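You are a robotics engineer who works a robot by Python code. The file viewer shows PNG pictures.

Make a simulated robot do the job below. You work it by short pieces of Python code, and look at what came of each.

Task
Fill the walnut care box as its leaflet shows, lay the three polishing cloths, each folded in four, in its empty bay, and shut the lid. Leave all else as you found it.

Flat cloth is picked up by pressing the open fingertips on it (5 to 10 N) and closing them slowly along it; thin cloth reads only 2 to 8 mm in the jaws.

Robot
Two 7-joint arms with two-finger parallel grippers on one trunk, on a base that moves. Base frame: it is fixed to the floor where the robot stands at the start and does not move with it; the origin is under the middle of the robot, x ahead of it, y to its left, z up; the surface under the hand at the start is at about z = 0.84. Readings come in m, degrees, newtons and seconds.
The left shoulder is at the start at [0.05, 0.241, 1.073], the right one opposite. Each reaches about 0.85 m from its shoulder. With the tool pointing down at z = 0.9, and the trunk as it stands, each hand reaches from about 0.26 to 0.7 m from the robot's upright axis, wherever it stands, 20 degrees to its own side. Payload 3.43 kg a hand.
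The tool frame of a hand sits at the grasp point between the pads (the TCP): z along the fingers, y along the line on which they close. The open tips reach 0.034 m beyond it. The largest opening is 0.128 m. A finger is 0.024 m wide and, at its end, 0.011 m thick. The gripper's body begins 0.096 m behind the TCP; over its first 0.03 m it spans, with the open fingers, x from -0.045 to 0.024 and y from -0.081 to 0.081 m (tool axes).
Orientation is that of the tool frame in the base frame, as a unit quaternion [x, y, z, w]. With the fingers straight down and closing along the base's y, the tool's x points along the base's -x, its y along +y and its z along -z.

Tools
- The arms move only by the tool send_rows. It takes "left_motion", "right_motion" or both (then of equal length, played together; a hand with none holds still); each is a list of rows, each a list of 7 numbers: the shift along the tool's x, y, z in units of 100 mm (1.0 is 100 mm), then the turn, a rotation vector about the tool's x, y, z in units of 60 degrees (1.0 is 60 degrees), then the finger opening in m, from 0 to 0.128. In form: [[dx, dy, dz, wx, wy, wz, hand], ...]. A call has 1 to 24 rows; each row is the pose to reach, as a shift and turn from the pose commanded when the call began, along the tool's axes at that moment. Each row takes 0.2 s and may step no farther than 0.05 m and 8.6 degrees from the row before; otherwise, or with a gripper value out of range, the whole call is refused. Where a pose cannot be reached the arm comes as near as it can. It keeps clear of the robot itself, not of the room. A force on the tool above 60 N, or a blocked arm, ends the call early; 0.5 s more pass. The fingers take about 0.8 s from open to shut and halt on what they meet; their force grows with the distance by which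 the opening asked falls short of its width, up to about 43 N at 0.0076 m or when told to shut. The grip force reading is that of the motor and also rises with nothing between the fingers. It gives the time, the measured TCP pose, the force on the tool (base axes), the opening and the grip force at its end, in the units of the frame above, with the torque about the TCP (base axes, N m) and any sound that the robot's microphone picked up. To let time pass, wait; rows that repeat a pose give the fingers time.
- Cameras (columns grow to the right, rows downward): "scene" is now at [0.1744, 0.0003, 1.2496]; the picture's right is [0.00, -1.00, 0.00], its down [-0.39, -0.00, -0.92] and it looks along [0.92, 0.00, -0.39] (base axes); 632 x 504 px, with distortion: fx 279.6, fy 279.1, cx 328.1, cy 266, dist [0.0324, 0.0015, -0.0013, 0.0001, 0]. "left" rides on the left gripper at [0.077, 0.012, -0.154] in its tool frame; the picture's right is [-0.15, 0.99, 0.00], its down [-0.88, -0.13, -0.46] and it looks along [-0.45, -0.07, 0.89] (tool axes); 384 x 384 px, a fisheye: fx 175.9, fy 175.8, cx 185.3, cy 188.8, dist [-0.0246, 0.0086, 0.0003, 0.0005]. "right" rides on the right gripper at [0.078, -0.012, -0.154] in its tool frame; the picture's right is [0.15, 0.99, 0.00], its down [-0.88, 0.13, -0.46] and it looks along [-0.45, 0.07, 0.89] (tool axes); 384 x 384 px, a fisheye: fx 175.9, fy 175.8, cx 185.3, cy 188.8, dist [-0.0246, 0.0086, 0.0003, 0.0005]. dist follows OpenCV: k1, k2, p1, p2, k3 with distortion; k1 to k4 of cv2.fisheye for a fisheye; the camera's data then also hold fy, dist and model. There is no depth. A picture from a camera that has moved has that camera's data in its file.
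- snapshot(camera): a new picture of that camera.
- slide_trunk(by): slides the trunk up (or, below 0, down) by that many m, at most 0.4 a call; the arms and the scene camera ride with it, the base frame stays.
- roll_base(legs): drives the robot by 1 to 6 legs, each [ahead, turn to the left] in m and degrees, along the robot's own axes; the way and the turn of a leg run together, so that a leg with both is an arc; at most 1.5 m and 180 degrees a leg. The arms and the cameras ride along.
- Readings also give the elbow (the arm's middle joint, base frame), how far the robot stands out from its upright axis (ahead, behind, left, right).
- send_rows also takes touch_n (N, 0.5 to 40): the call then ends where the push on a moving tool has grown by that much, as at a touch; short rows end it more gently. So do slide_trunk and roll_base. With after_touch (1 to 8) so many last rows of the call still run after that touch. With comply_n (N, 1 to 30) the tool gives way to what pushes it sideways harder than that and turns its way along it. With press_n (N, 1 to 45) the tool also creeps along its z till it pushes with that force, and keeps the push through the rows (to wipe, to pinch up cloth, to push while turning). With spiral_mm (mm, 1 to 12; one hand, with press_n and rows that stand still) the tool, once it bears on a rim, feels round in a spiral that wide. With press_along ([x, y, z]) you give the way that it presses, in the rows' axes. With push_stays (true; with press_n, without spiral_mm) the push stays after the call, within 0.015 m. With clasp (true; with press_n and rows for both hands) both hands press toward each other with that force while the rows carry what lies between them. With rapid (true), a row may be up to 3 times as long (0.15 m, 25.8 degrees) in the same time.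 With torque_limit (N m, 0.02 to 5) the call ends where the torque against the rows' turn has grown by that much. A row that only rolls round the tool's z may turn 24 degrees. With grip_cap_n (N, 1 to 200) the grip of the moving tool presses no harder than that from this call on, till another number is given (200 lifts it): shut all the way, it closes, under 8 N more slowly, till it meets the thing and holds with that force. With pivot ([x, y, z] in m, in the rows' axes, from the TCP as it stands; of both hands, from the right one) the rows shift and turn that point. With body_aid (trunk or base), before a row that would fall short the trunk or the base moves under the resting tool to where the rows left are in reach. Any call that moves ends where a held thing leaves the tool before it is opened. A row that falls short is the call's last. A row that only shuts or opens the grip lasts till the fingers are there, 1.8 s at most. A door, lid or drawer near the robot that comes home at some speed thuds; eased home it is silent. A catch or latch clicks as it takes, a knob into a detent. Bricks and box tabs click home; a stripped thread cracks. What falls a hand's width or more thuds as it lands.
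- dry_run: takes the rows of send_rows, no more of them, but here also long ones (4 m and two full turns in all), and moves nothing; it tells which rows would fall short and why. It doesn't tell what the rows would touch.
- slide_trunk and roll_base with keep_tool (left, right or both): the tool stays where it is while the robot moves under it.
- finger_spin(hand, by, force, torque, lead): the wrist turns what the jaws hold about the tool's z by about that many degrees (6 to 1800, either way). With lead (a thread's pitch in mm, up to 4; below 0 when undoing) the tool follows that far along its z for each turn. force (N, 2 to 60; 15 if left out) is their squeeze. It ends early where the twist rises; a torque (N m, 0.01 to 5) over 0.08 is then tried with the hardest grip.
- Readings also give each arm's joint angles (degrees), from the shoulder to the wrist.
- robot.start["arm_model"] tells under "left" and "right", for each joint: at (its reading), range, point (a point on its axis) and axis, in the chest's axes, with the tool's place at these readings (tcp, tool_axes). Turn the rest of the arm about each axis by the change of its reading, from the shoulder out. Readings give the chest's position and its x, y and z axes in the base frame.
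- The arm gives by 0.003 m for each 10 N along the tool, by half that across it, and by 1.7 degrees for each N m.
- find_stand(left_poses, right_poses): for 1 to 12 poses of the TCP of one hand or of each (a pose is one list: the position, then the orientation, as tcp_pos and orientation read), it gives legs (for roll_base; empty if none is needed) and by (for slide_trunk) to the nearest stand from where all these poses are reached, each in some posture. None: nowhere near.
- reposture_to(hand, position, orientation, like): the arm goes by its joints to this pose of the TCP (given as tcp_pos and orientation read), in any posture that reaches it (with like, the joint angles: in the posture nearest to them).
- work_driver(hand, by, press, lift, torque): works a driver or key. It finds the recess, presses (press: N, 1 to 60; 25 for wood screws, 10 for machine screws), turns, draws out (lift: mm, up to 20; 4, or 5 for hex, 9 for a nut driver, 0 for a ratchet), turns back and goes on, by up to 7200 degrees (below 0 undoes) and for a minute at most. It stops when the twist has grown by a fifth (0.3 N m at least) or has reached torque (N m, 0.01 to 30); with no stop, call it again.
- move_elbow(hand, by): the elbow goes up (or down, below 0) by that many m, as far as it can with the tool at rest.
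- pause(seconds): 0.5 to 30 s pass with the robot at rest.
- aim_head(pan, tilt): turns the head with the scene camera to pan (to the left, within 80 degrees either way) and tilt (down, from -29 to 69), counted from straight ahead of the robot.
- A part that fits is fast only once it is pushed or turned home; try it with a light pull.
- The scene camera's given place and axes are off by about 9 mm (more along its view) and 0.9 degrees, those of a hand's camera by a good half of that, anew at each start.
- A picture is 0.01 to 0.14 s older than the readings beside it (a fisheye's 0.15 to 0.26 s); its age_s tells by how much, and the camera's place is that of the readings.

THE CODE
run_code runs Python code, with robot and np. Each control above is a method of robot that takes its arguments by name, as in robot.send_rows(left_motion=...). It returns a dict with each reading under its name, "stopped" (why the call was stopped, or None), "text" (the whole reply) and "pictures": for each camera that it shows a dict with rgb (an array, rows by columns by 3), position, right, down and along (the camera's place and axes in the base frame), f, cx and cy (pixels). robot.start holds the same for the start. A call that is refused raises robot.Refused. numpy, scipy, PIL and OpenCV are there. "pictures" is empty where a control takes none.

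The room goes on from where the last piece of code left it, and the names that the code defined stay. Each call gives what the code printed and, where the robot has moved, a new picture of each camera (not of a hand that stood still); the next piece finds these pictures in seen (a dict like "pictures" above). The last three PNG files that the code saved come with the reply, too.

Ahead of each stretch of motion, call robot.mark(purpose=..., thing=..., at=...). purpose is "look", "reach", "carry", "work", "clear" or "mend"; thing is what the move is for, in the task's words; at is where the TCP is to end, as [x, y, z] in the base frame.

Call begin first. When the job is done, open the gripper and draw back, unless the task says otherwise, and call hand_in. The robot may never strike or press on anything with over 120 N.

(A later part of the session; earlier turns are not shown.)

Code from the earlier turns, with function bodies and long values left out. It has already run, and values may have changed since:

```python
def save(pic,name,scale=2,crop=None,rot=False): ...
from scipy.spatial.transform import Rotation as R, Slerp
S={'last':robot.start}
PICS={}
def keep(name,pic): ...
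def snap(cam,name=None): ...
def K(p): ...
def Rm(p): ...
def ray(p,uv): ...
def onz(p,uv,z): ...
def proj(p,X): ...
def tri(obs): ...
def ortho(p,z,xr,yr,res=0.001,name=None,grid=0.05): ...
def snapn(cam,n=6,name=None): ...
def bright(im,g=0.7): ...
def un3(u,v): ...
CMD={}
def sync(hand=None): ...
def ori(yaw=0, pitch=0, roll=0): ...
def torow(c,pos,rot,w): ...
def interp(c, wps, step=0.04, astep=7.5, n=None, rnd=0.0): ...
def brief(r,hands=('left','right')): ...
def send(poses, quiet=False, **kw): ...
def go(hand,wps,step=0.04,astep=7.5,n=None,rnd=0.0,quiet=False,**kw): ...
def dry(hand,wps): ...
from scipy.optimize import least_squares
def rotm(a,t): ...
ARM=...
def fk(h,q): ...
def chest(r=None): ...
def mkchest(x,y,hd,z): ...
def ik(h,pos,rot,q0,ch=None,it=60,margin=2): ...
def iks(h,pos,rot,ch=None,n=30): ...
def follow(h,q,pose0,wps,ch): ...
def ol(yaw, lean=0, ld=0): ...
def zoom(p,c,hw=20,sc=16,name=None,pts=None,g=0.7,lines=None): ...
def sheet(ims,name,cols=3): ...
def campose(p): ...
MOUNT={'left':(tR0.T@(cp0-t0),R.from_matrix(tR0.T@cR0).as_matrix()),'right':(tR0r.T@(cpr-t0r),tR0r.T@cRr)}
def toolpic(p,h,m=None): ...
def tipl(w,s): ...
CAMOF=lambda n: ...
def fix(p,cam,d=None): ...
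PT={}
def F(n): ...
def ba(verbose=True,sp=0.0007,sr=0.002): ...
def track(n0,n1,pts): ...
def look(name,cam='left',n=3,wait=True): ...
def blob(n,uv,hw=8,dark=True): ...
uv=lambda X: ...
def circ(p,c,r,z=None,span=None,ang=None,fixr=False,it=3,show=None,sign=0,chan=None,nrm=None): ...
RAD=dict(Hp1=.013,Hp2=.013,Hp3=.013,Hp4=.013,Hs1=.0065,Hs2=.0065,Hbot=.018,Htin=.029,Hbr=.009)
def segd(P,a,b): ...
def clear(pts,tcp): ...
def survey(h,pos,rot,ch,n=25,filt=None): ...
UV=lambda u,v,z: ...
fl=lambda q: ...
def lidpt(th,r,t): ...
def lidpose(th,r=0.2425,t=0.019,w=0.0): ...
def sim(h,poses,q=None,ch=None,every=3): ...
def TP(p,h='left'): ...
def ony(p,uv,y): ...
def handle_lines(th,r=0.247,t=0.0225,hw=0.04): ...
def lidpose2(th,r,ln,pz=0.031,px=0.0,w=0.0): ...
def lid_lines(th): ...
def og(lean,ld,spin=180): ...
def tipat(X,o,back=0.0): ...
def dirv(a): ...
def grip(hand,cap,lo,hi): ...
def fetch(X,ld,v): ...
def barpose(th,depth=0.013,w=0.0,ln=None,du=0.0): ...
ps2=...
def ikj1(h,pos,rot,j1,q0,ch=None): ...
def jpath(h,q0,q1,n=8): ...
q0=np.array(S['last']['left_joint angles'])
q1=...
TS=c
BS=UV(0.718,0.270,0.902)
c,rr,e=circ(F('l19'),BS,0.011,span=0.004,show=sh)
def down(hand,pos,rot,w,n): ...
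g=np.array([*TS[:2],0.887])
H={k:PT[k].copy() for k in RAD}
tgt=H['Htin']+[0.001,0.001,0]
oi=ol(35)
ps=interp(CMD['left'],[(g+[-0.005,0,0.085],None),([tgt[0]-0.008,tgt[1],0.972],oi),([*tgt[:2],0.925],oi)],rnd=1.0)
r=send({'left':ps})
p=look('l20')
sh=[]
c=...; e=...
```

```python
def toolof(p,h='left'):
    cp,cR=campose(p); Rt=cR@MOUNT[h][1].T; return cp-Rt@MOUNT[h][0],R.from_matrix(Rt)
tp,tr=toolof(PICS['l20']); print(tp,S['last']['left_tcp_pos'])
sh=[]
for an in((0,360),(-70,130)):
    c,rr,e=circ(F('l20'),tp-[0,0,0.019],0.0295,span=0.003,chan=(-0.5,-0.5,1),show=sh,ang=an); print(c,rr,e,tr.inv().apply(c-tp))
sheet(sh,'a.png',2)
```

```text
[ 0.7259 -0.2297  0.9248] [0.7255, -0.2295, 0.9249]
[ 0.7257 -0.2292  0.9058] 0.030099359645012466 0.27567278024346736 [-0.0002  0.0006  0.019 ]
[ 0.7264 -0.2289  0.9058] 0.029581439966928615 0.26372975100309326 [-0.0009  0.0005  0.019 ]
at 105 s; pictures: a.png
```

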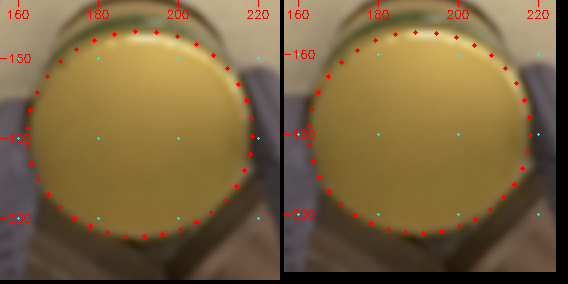

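```python
c0=CMD['left'][0].copy(); t=c0+[0.0002,0.0005,0]
r=go('left',[([*t[:2],0.913],None),([*t[:2],0.889],None)],step=0.005,touch_n=6)
```

```text
t 106.8 stopped stopped in row 8 (left hand): the force on the tool changed by as much as was asked; the commanded pose now lies on the row's line, as far along as the tool got
left [0.7257, -0.2293, 0.8956] [-0.302, 0.953, -0.001, 0.0] F [0.8, 0.2, 1.4] T [-0.12, 0.15, -0.15] w 0.0585 g 12.2 q [86.4, 59.3, -102.3, 67.3, -85.7, 74.9, -75.2] elb [0.605, 0.036, 1.208]
  > left joints allow a turn about the tool's z of: [90.0, -250.0]
  > stopped in row 8 (left hand): the force on the tool changed by as much as was asked; the commanded pose now lies on the row's line, as far along as the tool got
at 107 s; pictures: scene, left
```

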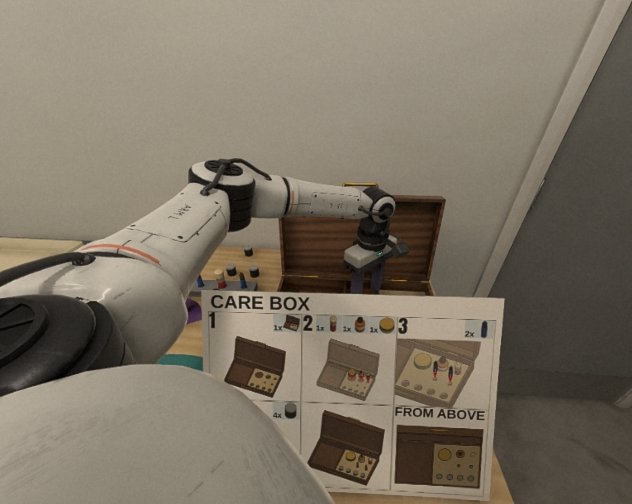

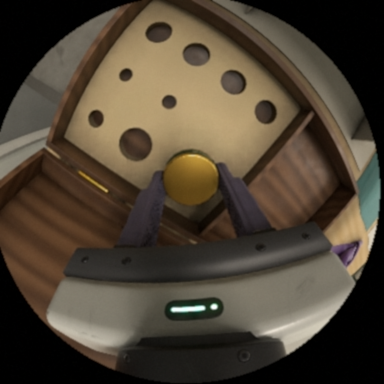

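```python
for k in H: H[k]=PT[k]+[0.0008,0.002,0]
def release_to(w,thing,wps,thing2,at):
    robot.mark(purpose='clear',thing=thing,at=(CMD['left'][0]+[0,0,0.06]).tolist())
    go('left',[(None,None,w)],n=1,quiet=True)
    ps=interp(CMD['left'],wps,rnd=0.9); sim('left',ps,every=0)
    robot.mark(purpose='reach',thing=thing2,at=list(at))
    r=send({'left':ps}); assert not r['stopped']; return r
BS=UV(0.718,0.270,0.902); c0=CMD['left'][0].copy()
r=release_to(0.067,'wax tin',[(c0+[0,0,0.035],None),(c0+[-0.005,0.02,0.08],None),(BS+[-0.01,-0.04,0.075],ol(45),0.056),(BS+[0,0,0.06],None)],'oil bottle',[*BS[:2],0.892])
p=look('l21'); sh=[]
c,rr,e=circ(F('l21'),BS,0.011,span=0.004,show=sh); print(c,rr,e,uv(c))
sh.append(zoom(p,proj(F('l21'),BS-[0,0,0.03])[0],30,10,lines=[proj(F('l21'),[BS*[1,1,0]+[0.0185*np.cos(a),0.0185*np.sin(a),z] for a in np.linspace(0,6.3,30)]) for z in(0.835,0.876)]))
sheet(sh,'a.png',3)
```

```text
min clearance [0.119 0.147 0.22 ] max err 0.0 end q [ 99. 115. -99.  89. -94.  90. -99.]
t 110.5 stopped None
left [0.7547, 0.1456, 0.962] [-0.38, 0.925, -0.001, -0.002] F [0.9, 0.2, -0.4] T [-0.25, 0.15, -0.05] w 0.0566 g 0.0 q [97.8, 115.0, -98.1, 88.2, -92.9, 88.9, -99.9] elb [0.5, 0.304, 1.205]
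  > left joints allow a turn about the tool's z of: [70.0, -270.0]
[0.7532 0.1456 0.902 ] 0.011697976992542797 0.39316526518293105 (0.718, 0.27)
at 111 s; pictures: scene, left, a.png
```

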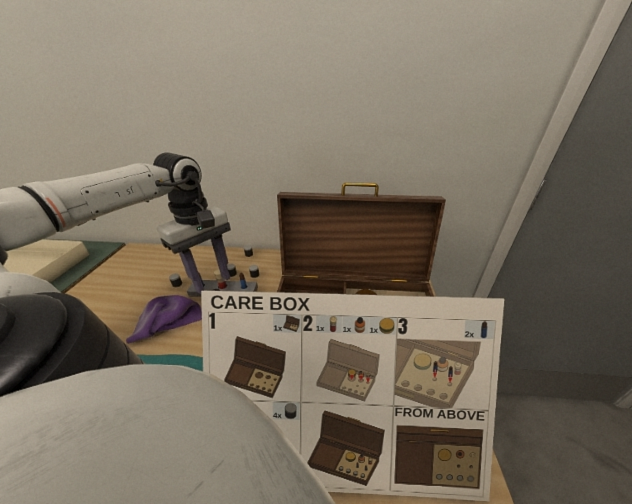

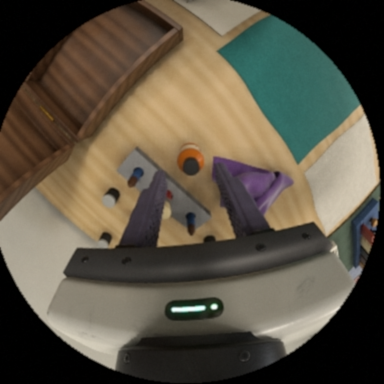

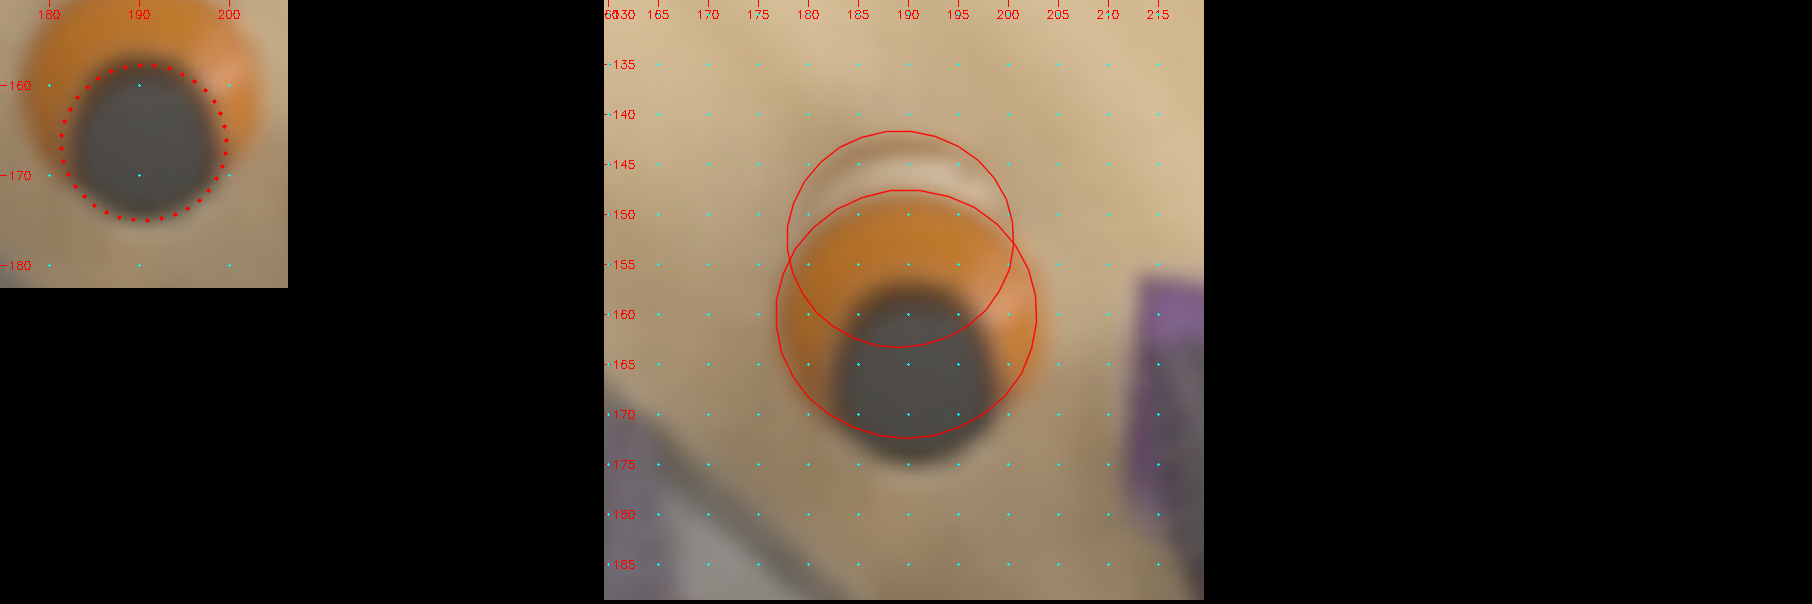

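```python
def holes_seen(n,ks):
    d=[]
    for k in ks:
        c,r_,e=circ(F(n),H[k],RAD[k],sign=1,span=0.003); d.append(c-H[k]); print(k,((c-H[k])*1000).round(1)[:2],round(r_,4),round(e,2),end=' | ')
    print(); return np.median(d,0)
RAD.update(Hp1=.014,Hp2=.014,Hp3=.014,Hp4=.014,Hs1=.0073,Hs2=.0073,Hbot=.0195,Hbr=.0103,Htin=.0305)
def cyl_lines(p,xy,r,zs): return [proj(p,[[xy[0]+r*np.cos(a),xy[1]+r*np.sin(a),z] for a in np.linspace(0,2*np.pi,37)]) for z in zs]
g=np.array([BS[0]+0.0003,BS[1]+0.0004,0.892])
r=down('left',g,ol(45),0.052,3); grip('left',12,0.033,0.040)
tgt=H['Hbot']+[0.0002,-0.0008,0]
robot.mark(purpose='carry',thing='oil bottle',at=[*tgt[:2],0.9])
ps=interp(CMD['left'],[(g+[-0.008,0,0.08],None),([tgt[0]-0.008,tgt[1]+0.01,0.972],oi),([*tgt[:2],0.926],oi)],rnd=1.0); sim('left',ps,every=0)
r=send({'left':ps})
p=look('l22'); d=holes_seen('l22',['Hp2','Hp3','Hp4','Hs1','Hs2','Hbr']); q=F('l22'); tp,tr=toolof(p); print(tp,H['Hbot']+d-tp)
hc=H['Hbot']+d
sheet([zoom(p,proj(q,tp-[0,0,0.03])[0],28,12,lines=cyl_lines(q,hc,0.0185,[tp[2]-0.057,tp[2]-0.016])+cyl_lines(q,hc,0.011,[tp[2]+0.01])),zoom(p,proj(q,tp-[0,0,0.03])[0],28,12,lines=cyl_lines(q,hc,0.0195,[hc[2]]))],'a.png',2)
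```

```text
grip 0.0361 9.8 [-0.5, 0.4, 0.1] None
min clearance [0.112 0.136 0.22 ] max err 0.0 end q [  88.   46. -100.   51.  -84.   80.  -78.]
t 117.2 stopped None
left [0.7219, -0.3012, 0.9254] [-0.3, 0.954, -0.001, -0.002] F [2.4, 0.2, 0.2] T [-0.16, 0.36, 0.03] w 0.0361 g 9.9 q [87.3, 45.7, -98.7, 51.2, -84.6, 80.5, -78.0] elb [0.589, -0.036, 1.209]
  > left joints allow a turn about the tool's z of: [90.0, -250.0]
Hp2 [-0.2  0.5] 0.0138 0.0 | Hp3 [-0.5  0.5] 0.014 0.01 | Hp4 [-0.4  0.7] 0.014 0.08 | Hs1 [-0.4  0.5] 0.0073 0.01 | Hs2 [-0.3  0.6] 0.0075 0.0 | Hbr [0.6 0.6] 0.0103 0.09 | 
[ 0.7222 -0.3013  0.9254] [-0.0009  0.001  -0.0689]
at 118 s; pictures: scene, left, a.png
```

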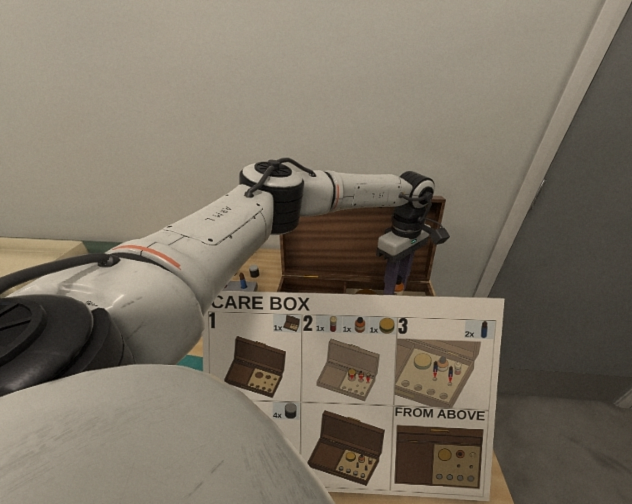

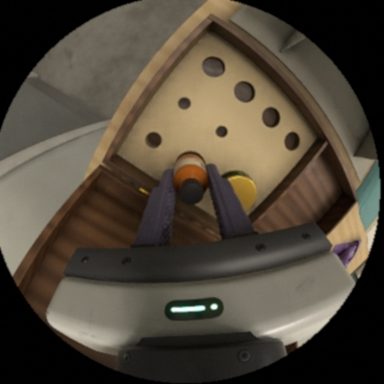

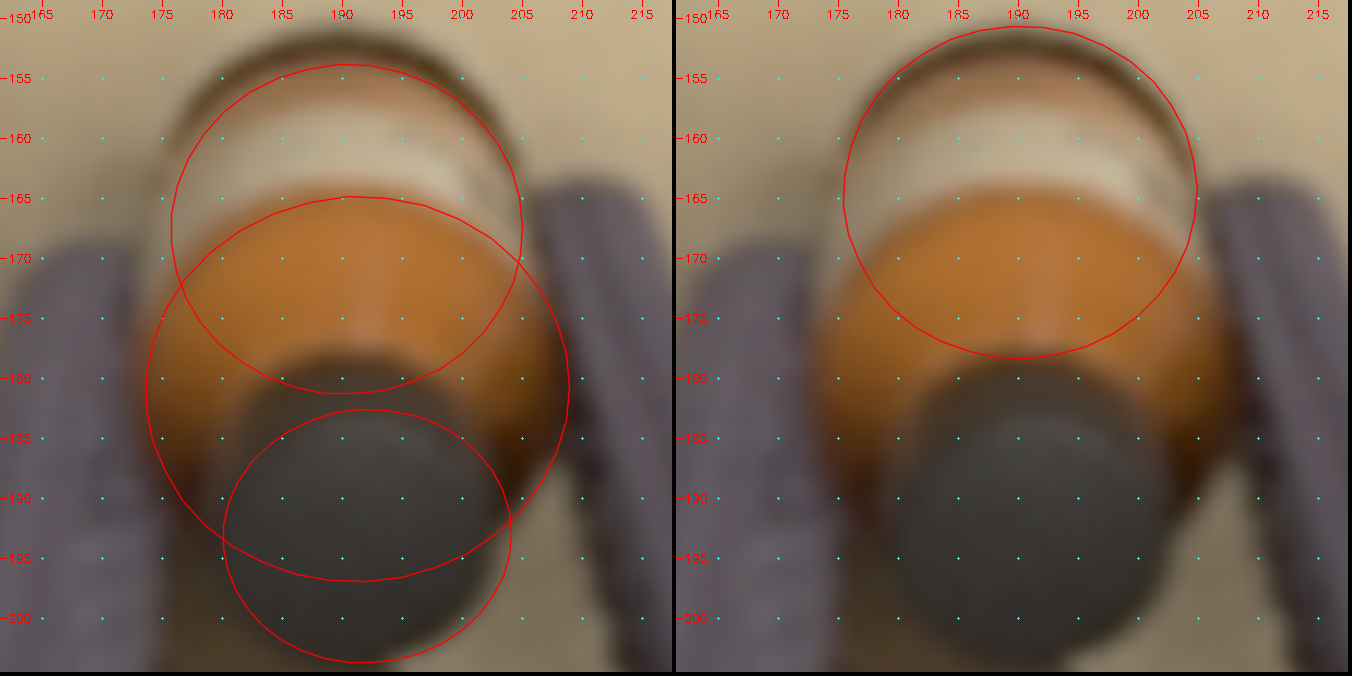

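```python
t=CMD['left'][0]+oi.apply([0,0.0005,0])
r=go('left',[([*t[:2],0.918],None),([*t[:2],0.895],None)],step=0.005,touch_n=6)
print('seat expected 0.9006')
sh=[]
for n in('l11','l21','l19','l4b'):
    sh.append(zoom(PICS[n],proj(F(n),PT['brB']+[0,0,0.02])[0],(48,36),6,lines=sum([cyl_lines(F(n),PT[k],rr,[0.8545,z]) for k,rr,z in(('brB',0.009,0.904),('sR',0.006,0.895),('sL',0.006,0.895))],[])))
sheet(sh,'a.png',2)
```

```text
t 119.9 stopped stopped in row 7 (left hand): the force on the tool changed by as much as was asked; the commanded pose now lies on the row's line, as far along as the tool got
left [0.7215, -0.3007, 0.8995] [-0.3, 0.954, -0.001, -0.001] F [0.7, 1.4, -0.3] T [-0.23, 0.22, -0.03] w 0.0365 g 10.3 q [84.4, 45.0, -98.6, 50.0, -84.8, 77.6, -78.5] elb [0.587, -0.038, 1.197]
  > left joints allow a turn about the tool's z of: [90.0, -250.0]
  > stopped in row 7 (left hand): the force on the tool changed by as much as was asked; the commanded pose now lies on the row's line, as far along as the tool got
seat expected 0.9006
at 120 s; pictures: scene, left, a.png
```

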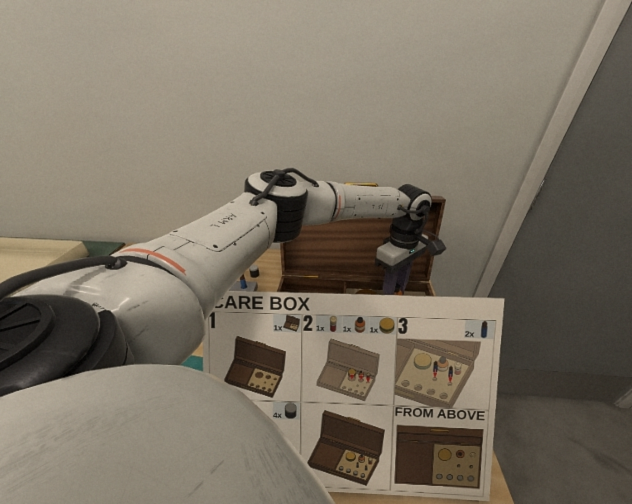

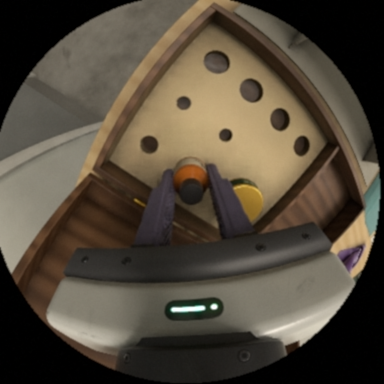

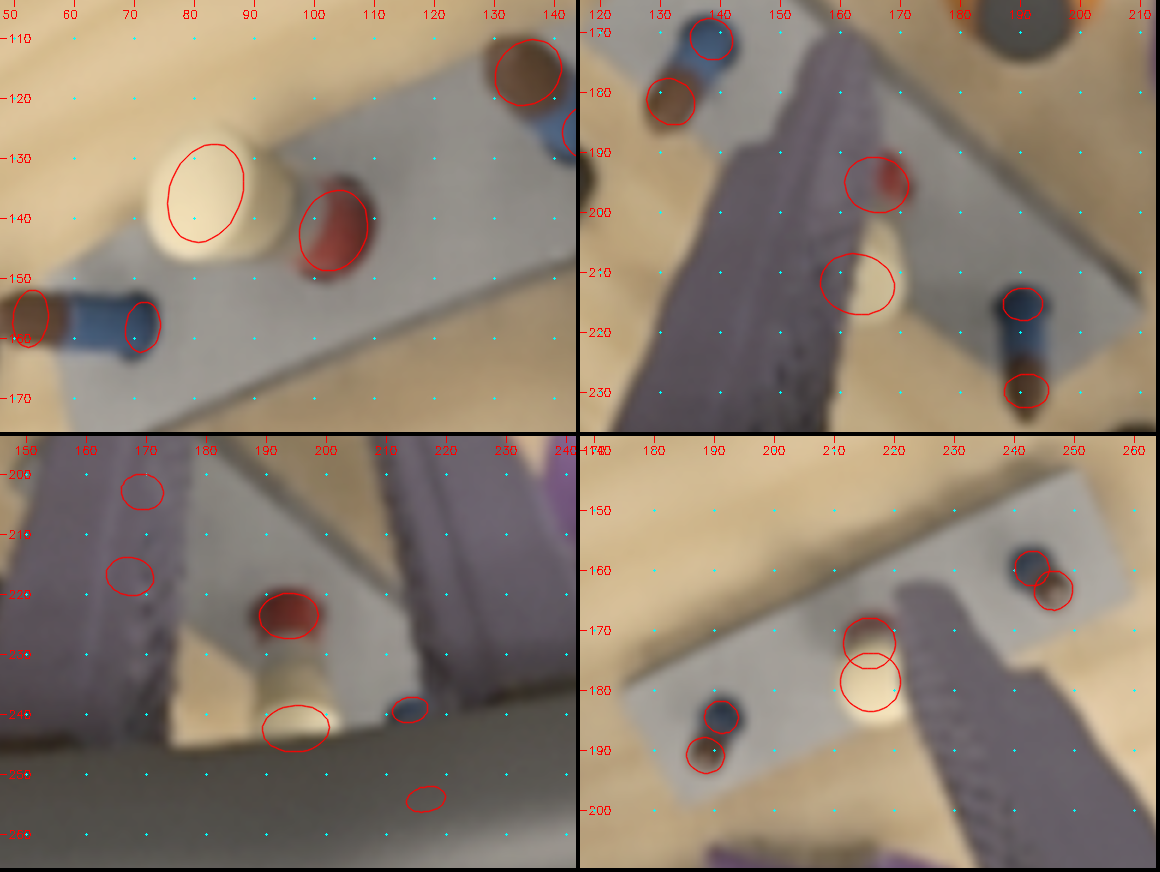

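```python
BRS=np.array([*PT['brB'][:2],0.904])+[0.0005,0.001,0]; c0=CMD['left'][0].copy()
r=release_to(0.044,'oil bottle',[(c0+[0,0,0.035],None),(c0+[-0.008,0.02,0.08],None),([0.73,0.06,0.985],ol(45),0.042),(BRS+[-0.01,-0.01,0.07],ol(55)),(BRS+[0,0,0.052],None)],'brush',[*BRS[:2],0.906])
p=look('l23'); sh=[]
c,rr,e=circ(F('l23'),BRS,0.012,span=0.003,show=sh); print(c,rr,e,uv(c))
sh.append(zoom(p,proj(F('l23'),BRS-[0,0,0.02])[0],24,14,lines=cyl_lines(F('l23'),BRS,0.0105,[0.8545])+cyl_lines(F('l23'),BRS,0.012,[0.902])))
sheet(sh,'a.png',3)
```

```text
min clearance [0.115 0.14  0.213] max err 0.0001 end q [  98.  102. -102.   62.  -90.   86. -102.]
t 124.0 stopped None
left [0.8336, 0.1556, 0.9573] [-0.461, 0.887, 0.002, 0.001] F [0.0, 2.2, -1.2] T [-0.54, -0.05, -0.07] w 0.0445 g 0.0 q [96.1, 101.2, -100.0, 61.7, -89.4, 86.0, -102.6] elb [0.549, 0.25, 1.215]
  > left joints allow a turn about the tool's z of: [70.0, -270.0]
[0.8313 0.1548 0.904 ] 0.012285251106337373 0.2113063404873447 (0.793, 0.293)
at 125 s; pictures: scene, left
```

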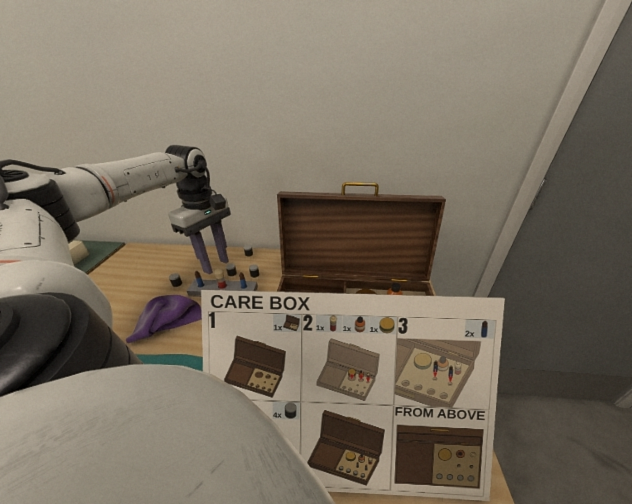

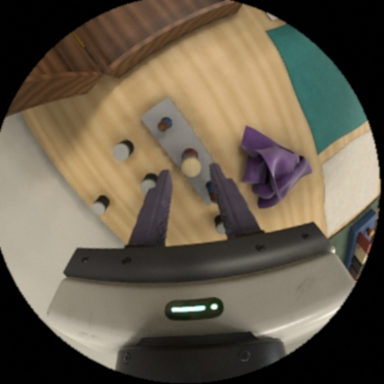

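```python
sheet(sh+[zoom(PICS['l11'],(92,138),24,14),zoom(PICS['s10'],(215,280),24,14)],'b.png',2)
```

```text
at 125 s; pictures: b.png
```

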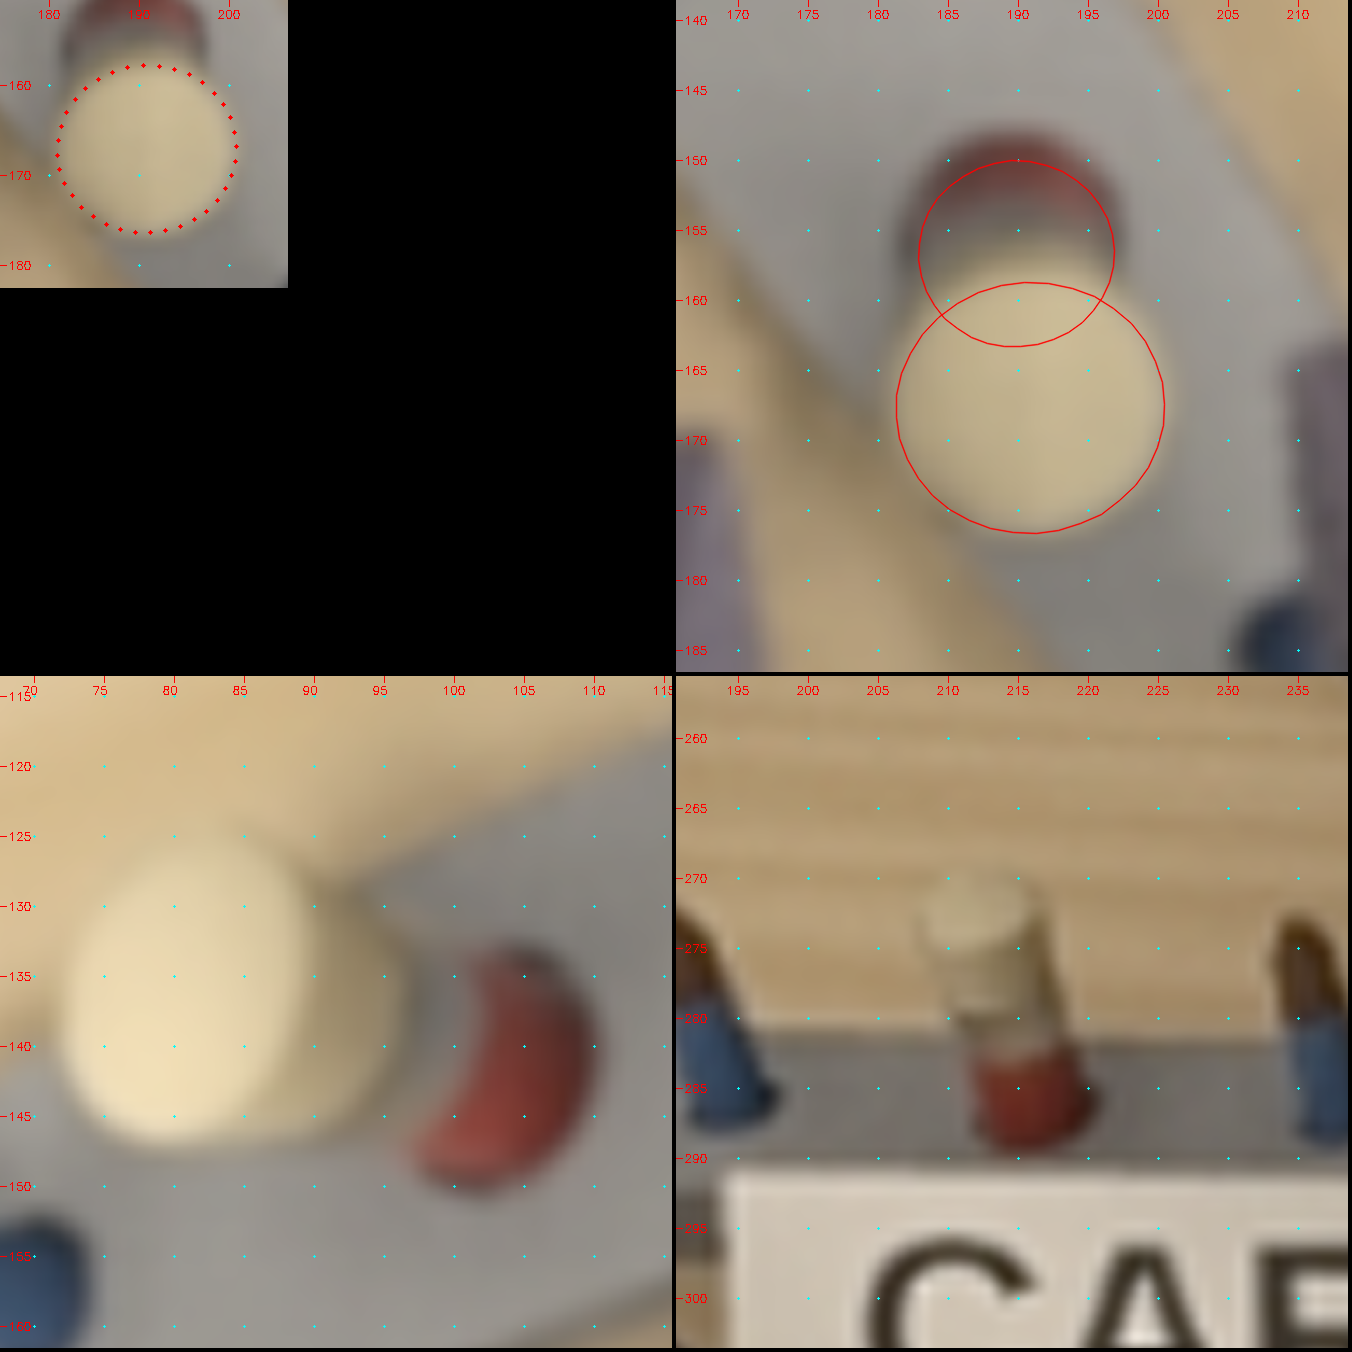

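```python
g=np.array([0.8316,0.1543,0.914])
r=down('left',g,ol(55),0.04,2); grip('left',10,0.015,0.028)
tgt=H['Hbr']+[0.0005,0.0,0]; oi=ol(15)
robot.mark(purpose='carry',thing='brush',at=[*tgt[:2],0.92])
ps=interp(CMD['left'],[(g+[0,0,0.03],None)],n=2)
ps+=interp(ps[-1],[(g+[0,0,0.075],None),([0.74,0.05,1.0],ol(45)),([0.69,-0.30,1.0],oi),([*tgt[:2],0.995],oi),([*tgt[:2],0.95],oi)],rnd=0.9); sim('left',ps,every=0)
r=send({'left':ps})
p=look('l24'); d=holes_seen('l24',['Hp2','Hp3','Hp4','Hs1','Hs2']); q=F('l24'); tp,tr=toolof(p); print(tp,H['Hbr']+d-tp)
hc=tgt+d
sheet([zoom(p,proj(q,tp-[0,0,0.05])[0],24,14,lines=cyl_lines(q,hc,0.012,[tp[2]-0.012])+cyl_lines(q,hc,0.009,[tp[2]-0.077])),zoom(p,proj(q,tp-[0,0,0.05])[0],24,14,lines=cyl_lines(q,hc,0.0103,[hc[2]]))],'a.png',2)
```

```text
grip 0.0232 10.5 [1.6, -1.0, -0.9] None
min clearance [0.11  0.121 0.217] max err 0.0001 end q [  87.   32.  -94.   32.  -87.   85. -103.]
t 131.6 stopped None
left [0.711, -0.3592, 0.9489] [-0.13, 0.992, 0.003, -0.002] F [-0.8, 1.1, -0.9] T [-0.39, -0.15, 0.12] w 0.0232 g 10.8 q [87.2, 30.9, -93.7, 30.6, -86.7, 85.7, -103.6] elb [0.552, -0.107, 1.208]
  > left joints allow a turn about the tool's z of: [70.0, -270.0]
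Hp2 [-0.5  0.2] 0.0137 0.09 | Hp3 [-0.9  0.3] 0.0138 0.0 | Hp4 [-0.8  0.4] 0.014 0.11 | Hs1 [-0.8  0.1] 0.0071 0.09 | Hs2 [-0.8  0.4] 0.0073 0.01 | 
[ 0.7121 -0.3595  0.9491] [-0.0016  0.0006 -0.0925]
at 132 s; pictures: scene, left, a.png
```

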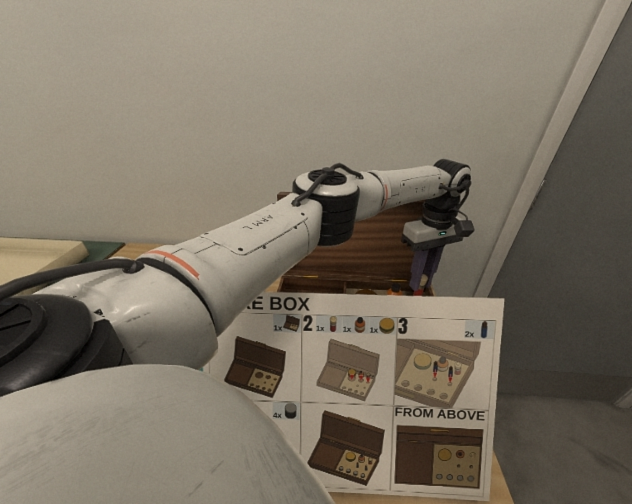

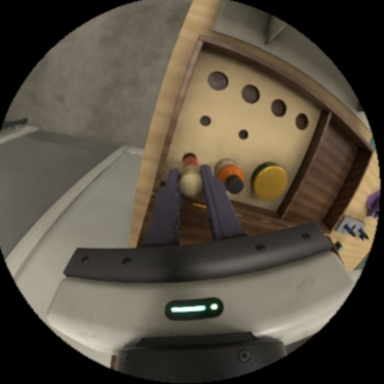

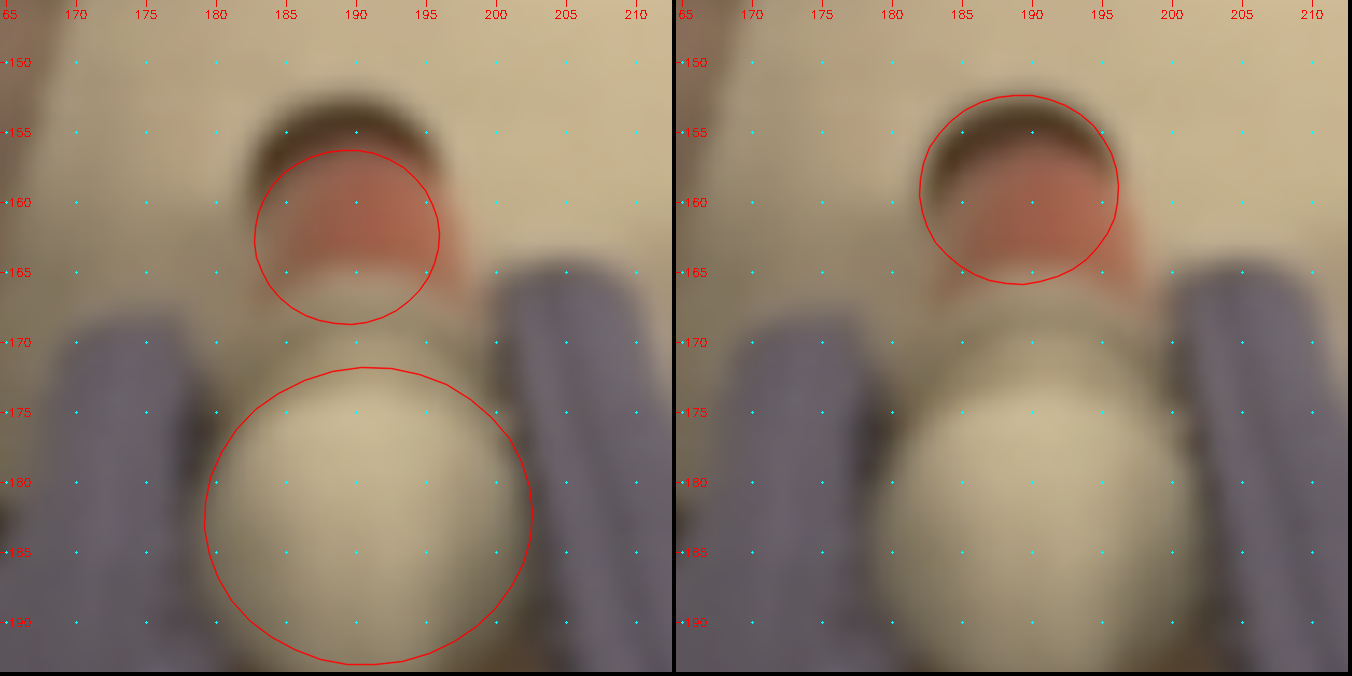

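```python
t=CMD['left'][0]+oi.apply([0,-0.0007,0])
r=go('left',[([*t[:2],0.942],None),([*t[:2],0.913],None)],step=0.005,touch_n=5)
p=snapn('left',2,'l25'); q=F('l25'); tp,tr=toolof(p)
zoom(p,proj(q,tp-[0,0,0.05])[0],24,14,'a.png',lines=cyl_lines(q,hc,0.0103,[hc[2]]))
```

```text
t 134.4 stopped stopped in row 8 (left hand): the force on the tool changed by as much as was asked; the commanded pose now lies on the row's line, as far along as the tool got
left [0.7119, -0.3598, 0.9168] [-0.131, 0.991, 0.002, -0.001] F [-1.6, 1.5, 0.9] T [-0.44, -0.47, 0.1] w 0.0232 g 10.1 q [83.9, 29.2, -93.5, 27.2, -86.6, 82.5, -105.2] elb [0.546, -0.113, 1.192]
  > left joints allow a turn about the tool's z of: [60.0, -270.0]
  > stopped in row 8 (left hand): the force on the tool changed by as much as was asked; the commanded pose now lies on the row's line, as far along as the tool got
at 134 s; pictures: scene, left, a.png
```

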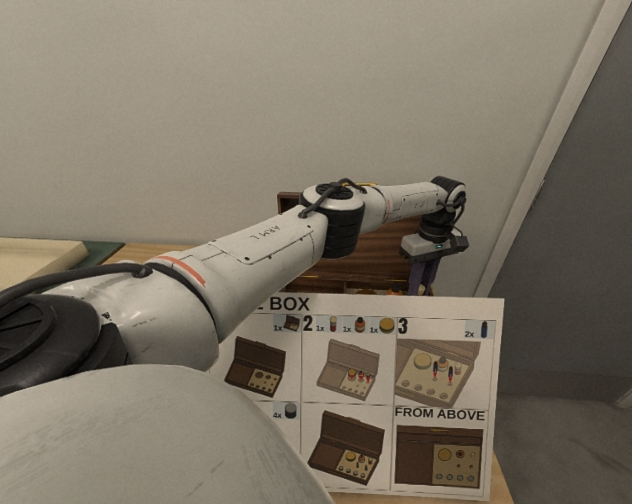

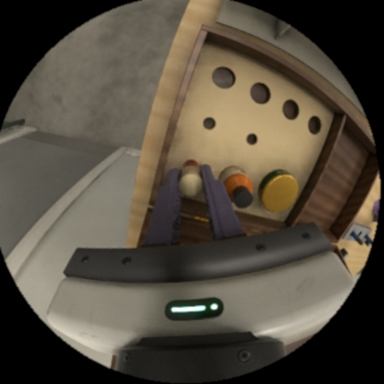

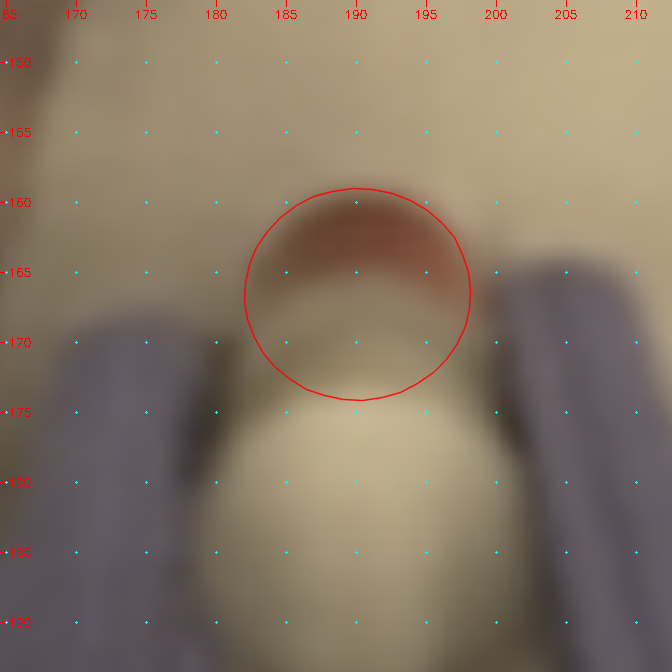

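```python
SR=np.array([*PT['sR'][:2],0.8545]); c0=CMD['left'][0].copy()
r=release_to(0.031,'brush',[(c0+[0,0,0.03],None),(c0+[-0.01,0.02,0.06],None),([0.74,0.03,0.975],ol(45),0.03),(SR+[-0.01,-0.01,0.11],ol(55)),(SR+[0,0,0.095],None)],'wax stick',[*SR[:2],0.899])
def stick_view(n,X):
    q=F(n); return zoom(PICS[n],proj(q,X+[0,0,0.02])[0],18,18,lines=cyl_lines(q,X,0.0073,[0.8545])+cyl_lines(q,X,0.0063,[0.877,0.892]))
p=look('l26'); sheet([stick_view('l26',SR),stick_view('l23',SR)],'a.png',2)
```

```text
min clearance [0.112 0.127 0.224] max err 0.0001 end q [ 91.  98. -99.  69. -88.  83. -93.]
t 138.3 stopped None
left [0.8227, 0.0934, 0.9496] [-0.46, 0.888, -0.001, 0.0] F [1.0, 1.1, -2.9] T [-0.43, 0.17, -0.16] w 0.0312 g 0.1 q [86.4, 97.8, -94.1, 68.1, -86.6, 83.0, -93.2] elb [0.56, 0.235, 1.221]
  > left joints allow a turn about the tool's z of: [80.0, -260.0]
at 139 s; pictures: scene, left, a.png
```

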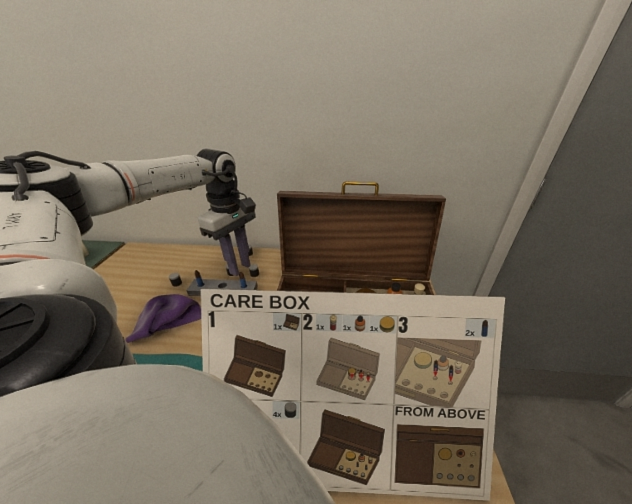

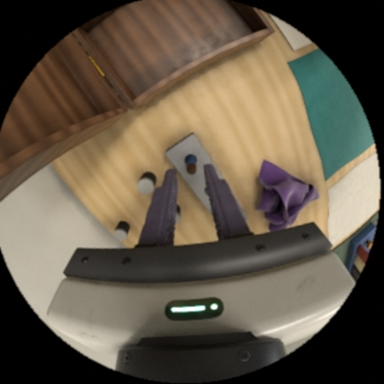

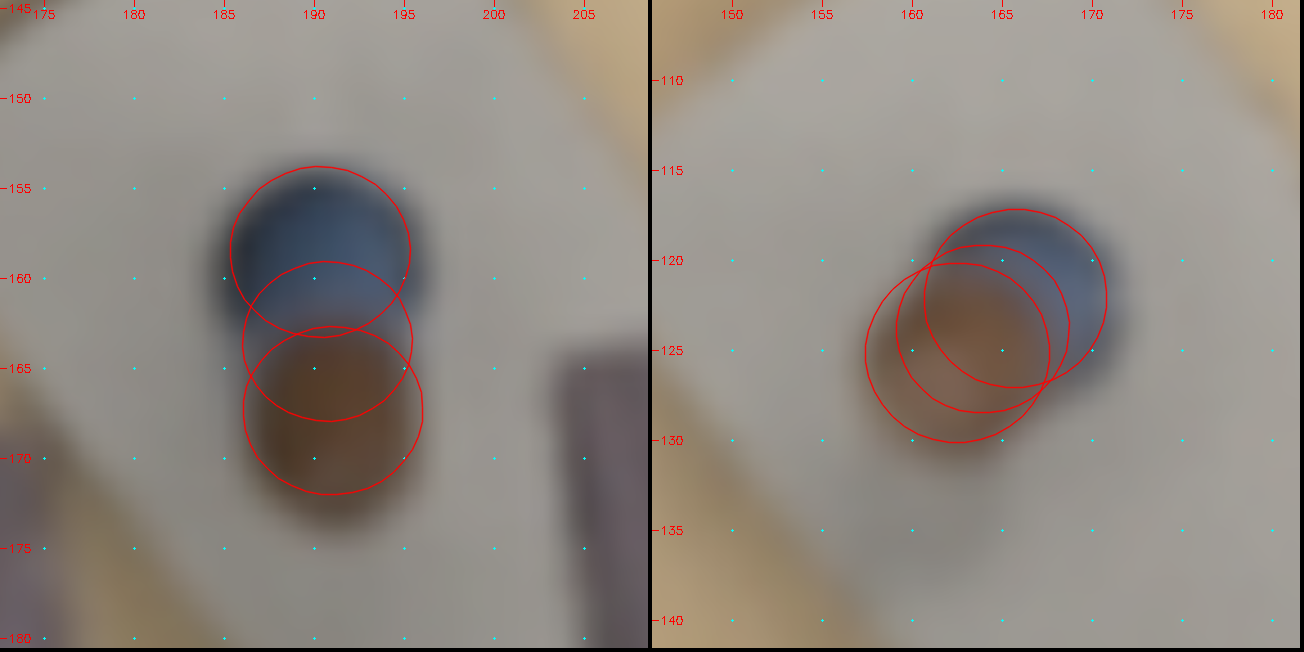

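```python
def carry_stick(g,hole,name,oi,bias):
    r=down('left',g,CMD['left'][1],0.028,2); grip('left',10,0.009,0.016)
    tgt=H[hole]+bias
    robot.mark(purpose='carry',thing='wax stick',at=[*tgt[:2],0.902])
    ps=interp(CMD['left'],[(g+[0,0,0.026],None)],n=2)
    ps+=interp(ps[-1],[(g+[0,0,0.075],None),([0.73,0.03,0.975],ol(45)),([tgt[0],tgt[1]+0.01,0.972],oi),([*tgt[:2],0.928],oi)],rnd=0.9); sim('left',ps,every=0)
    r=send({'left':ps})
    p=look(name); d=holes_seen(name,[k for k in ['Hp1','Hp2','Hp3','Hp4'] ]); q=F(name); tp,tr=toolof(p); print(tp,H[hole]+d-tp)
    hc=H[hole]+d
    sheet([zoom(p,proj(q,tp-[0,0,0.04])[0],18,18,lines=cyl_lines(q,hc,0.0063,[tp[2]-0.007,tp[2]-0.059])),zoom(p,proj(q,tp-[0,0,0.04])[0],18,18,lines=cyl_lines(q,hc,0.0073,[hc[2]]))],'a.png',2)
    return hc
hc=carry_stick(np.array([SR[0]+0.0005,SR[1]+0.0006,0.899]),'Hs2','l27',ol(15),np.array([-0.0008,-0.0003,0]))
```

```text
grip 0.0133 11.4 [0.5, 1.1, -0.9] None
min clearance [0.099 0.119 0.184] max err 0.0 end q [ 84.  42. -90.  60. -92.  84. -85.]
t 145.3 stopped None
left [0.652, -0.345, 0.9277] [-0.131, 0.991, 0.001, -0.001] F [-0.4, -1.0, -1.7] T [0.02, -0.02, 0.01] w 0.0129 g 11.2 q [85.9, 41.6, -94.6, 59.5, -88.8, 82.2, -85.1] elb [0.58, -0.056, 1.204]
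  > left joints allow a turn about the tool's z of: [80.0, -250.0]
Hp1 [0.8 1.1] 0.0136 0.04 | Hp2 [0.7 0.9] 0.0138 0.08 | Hp3 [0. 1.] 0.0139 0.08 | Hp4 [-0.3  1. ] 0.0141 0.08 | 
[ 0.6523 -0.3446  0.9276] [ 0.0012  0.0009 -0.071 ]
at 146 s; pictures: scene, left, a.png
```

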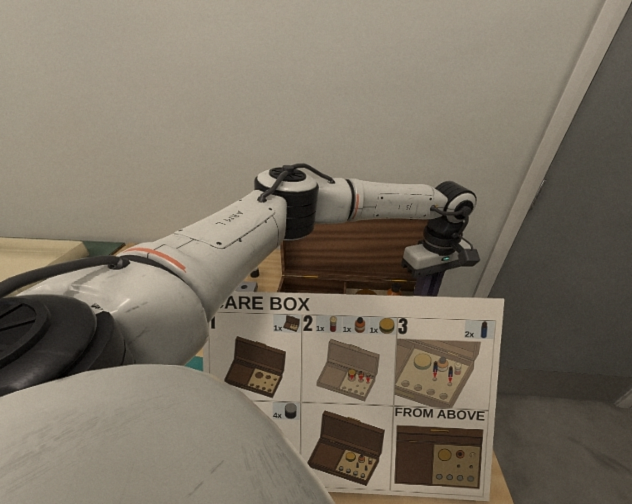

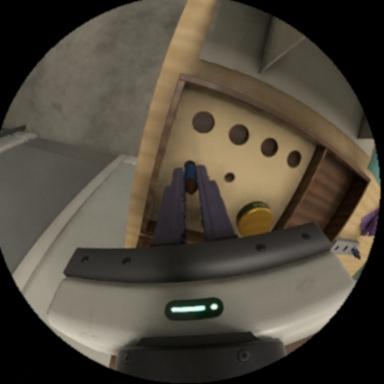

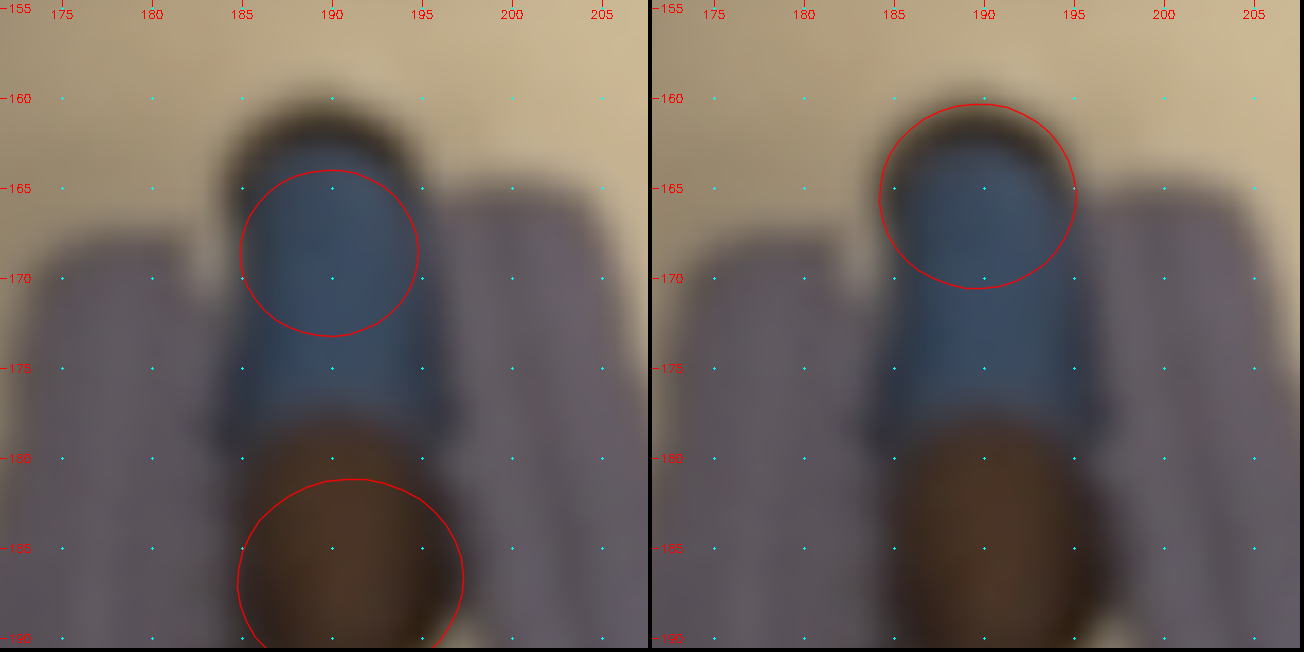

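```python
t=CMD['left'][0]+[0.0012,0.0006,0]
r=go('left',[([*t[:2],0.921],None),([*t[:2],0.897],None)],step=0.005,touch_n=5)
print('seat ~0.902, rim ~0.915')
```

```text
t 147.4 stopped stopped in row 6 (left hand): the force on the tool changed by as much as was asked; the commanded pose now lies on the row's line, as far along as the tool got
left [0.6538, -0.3442, 0.9097] [-0.128, 0.992, 0.0, -0.001] F [-1.5, 1.2, -0.3] T [-0.34, -0.23, 0.08] w 0.0129 g 11.0 q [84.0, 41.3, -94.8, 58.5, -89.2, 80.2, -86.1] elb [0.579, -0.057, 1.196]
  > left joints allow a turn about the tool's z of: [80.0, -250.0]
  > stopped in row 6 (left hand): the force on the tool changed by as much as was asked; the commanded pose now lies on the row's line, as far along as the tool got
seat ~0.902, rim ~0.915
at 147 s; pictures: scene, left
```

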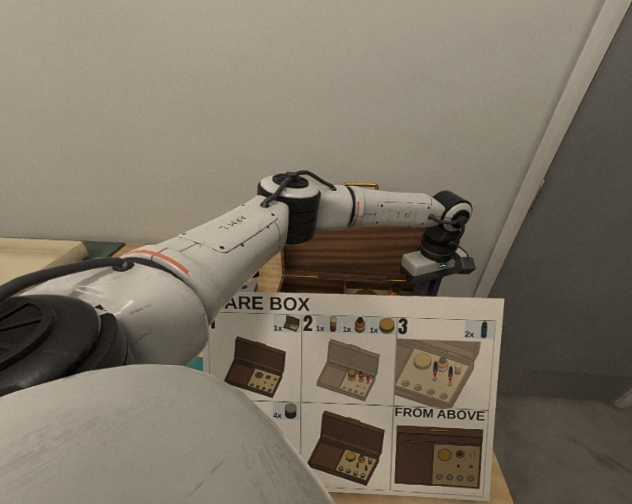

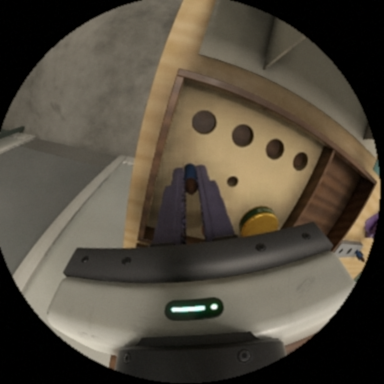

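```python
p=snapn('left',4,'l28'); q=F('l28'); tp,tr=toolof(p); print(tp,hc-tp,holes_seen('l28',['Hp2','Hp3','Hp4','Hs1']))
sheet([zoom(p,proj(q,tp-[0,0,0.03])[0],22,14,lines=cyl_lines(q,hc,0.0073,[hc[2]])),zoom(p,proj(q,tp-[0,0,0.03])[0],22,14),zoom(PICS['l27'],proj(q,tp-[0,0,0.03])[0],22,14)],'a.png',3)
```

```text
Hp2 [0.2 0.2] 0.0138 0.09 | Hp3 [-0.1  0.3] 0.0139 0.09 | Hp4 [-0.2  0.2] 0.0141 0.08 | Hs1 [0.1 0.1] 0.0072 0.07 | 
[ 0.6539 -0.3445  0.9096] [-0.0004  0.0008 -0.053 ] [-0.      0.0002  0.    ]
at 147 s; pictures: a.png
```

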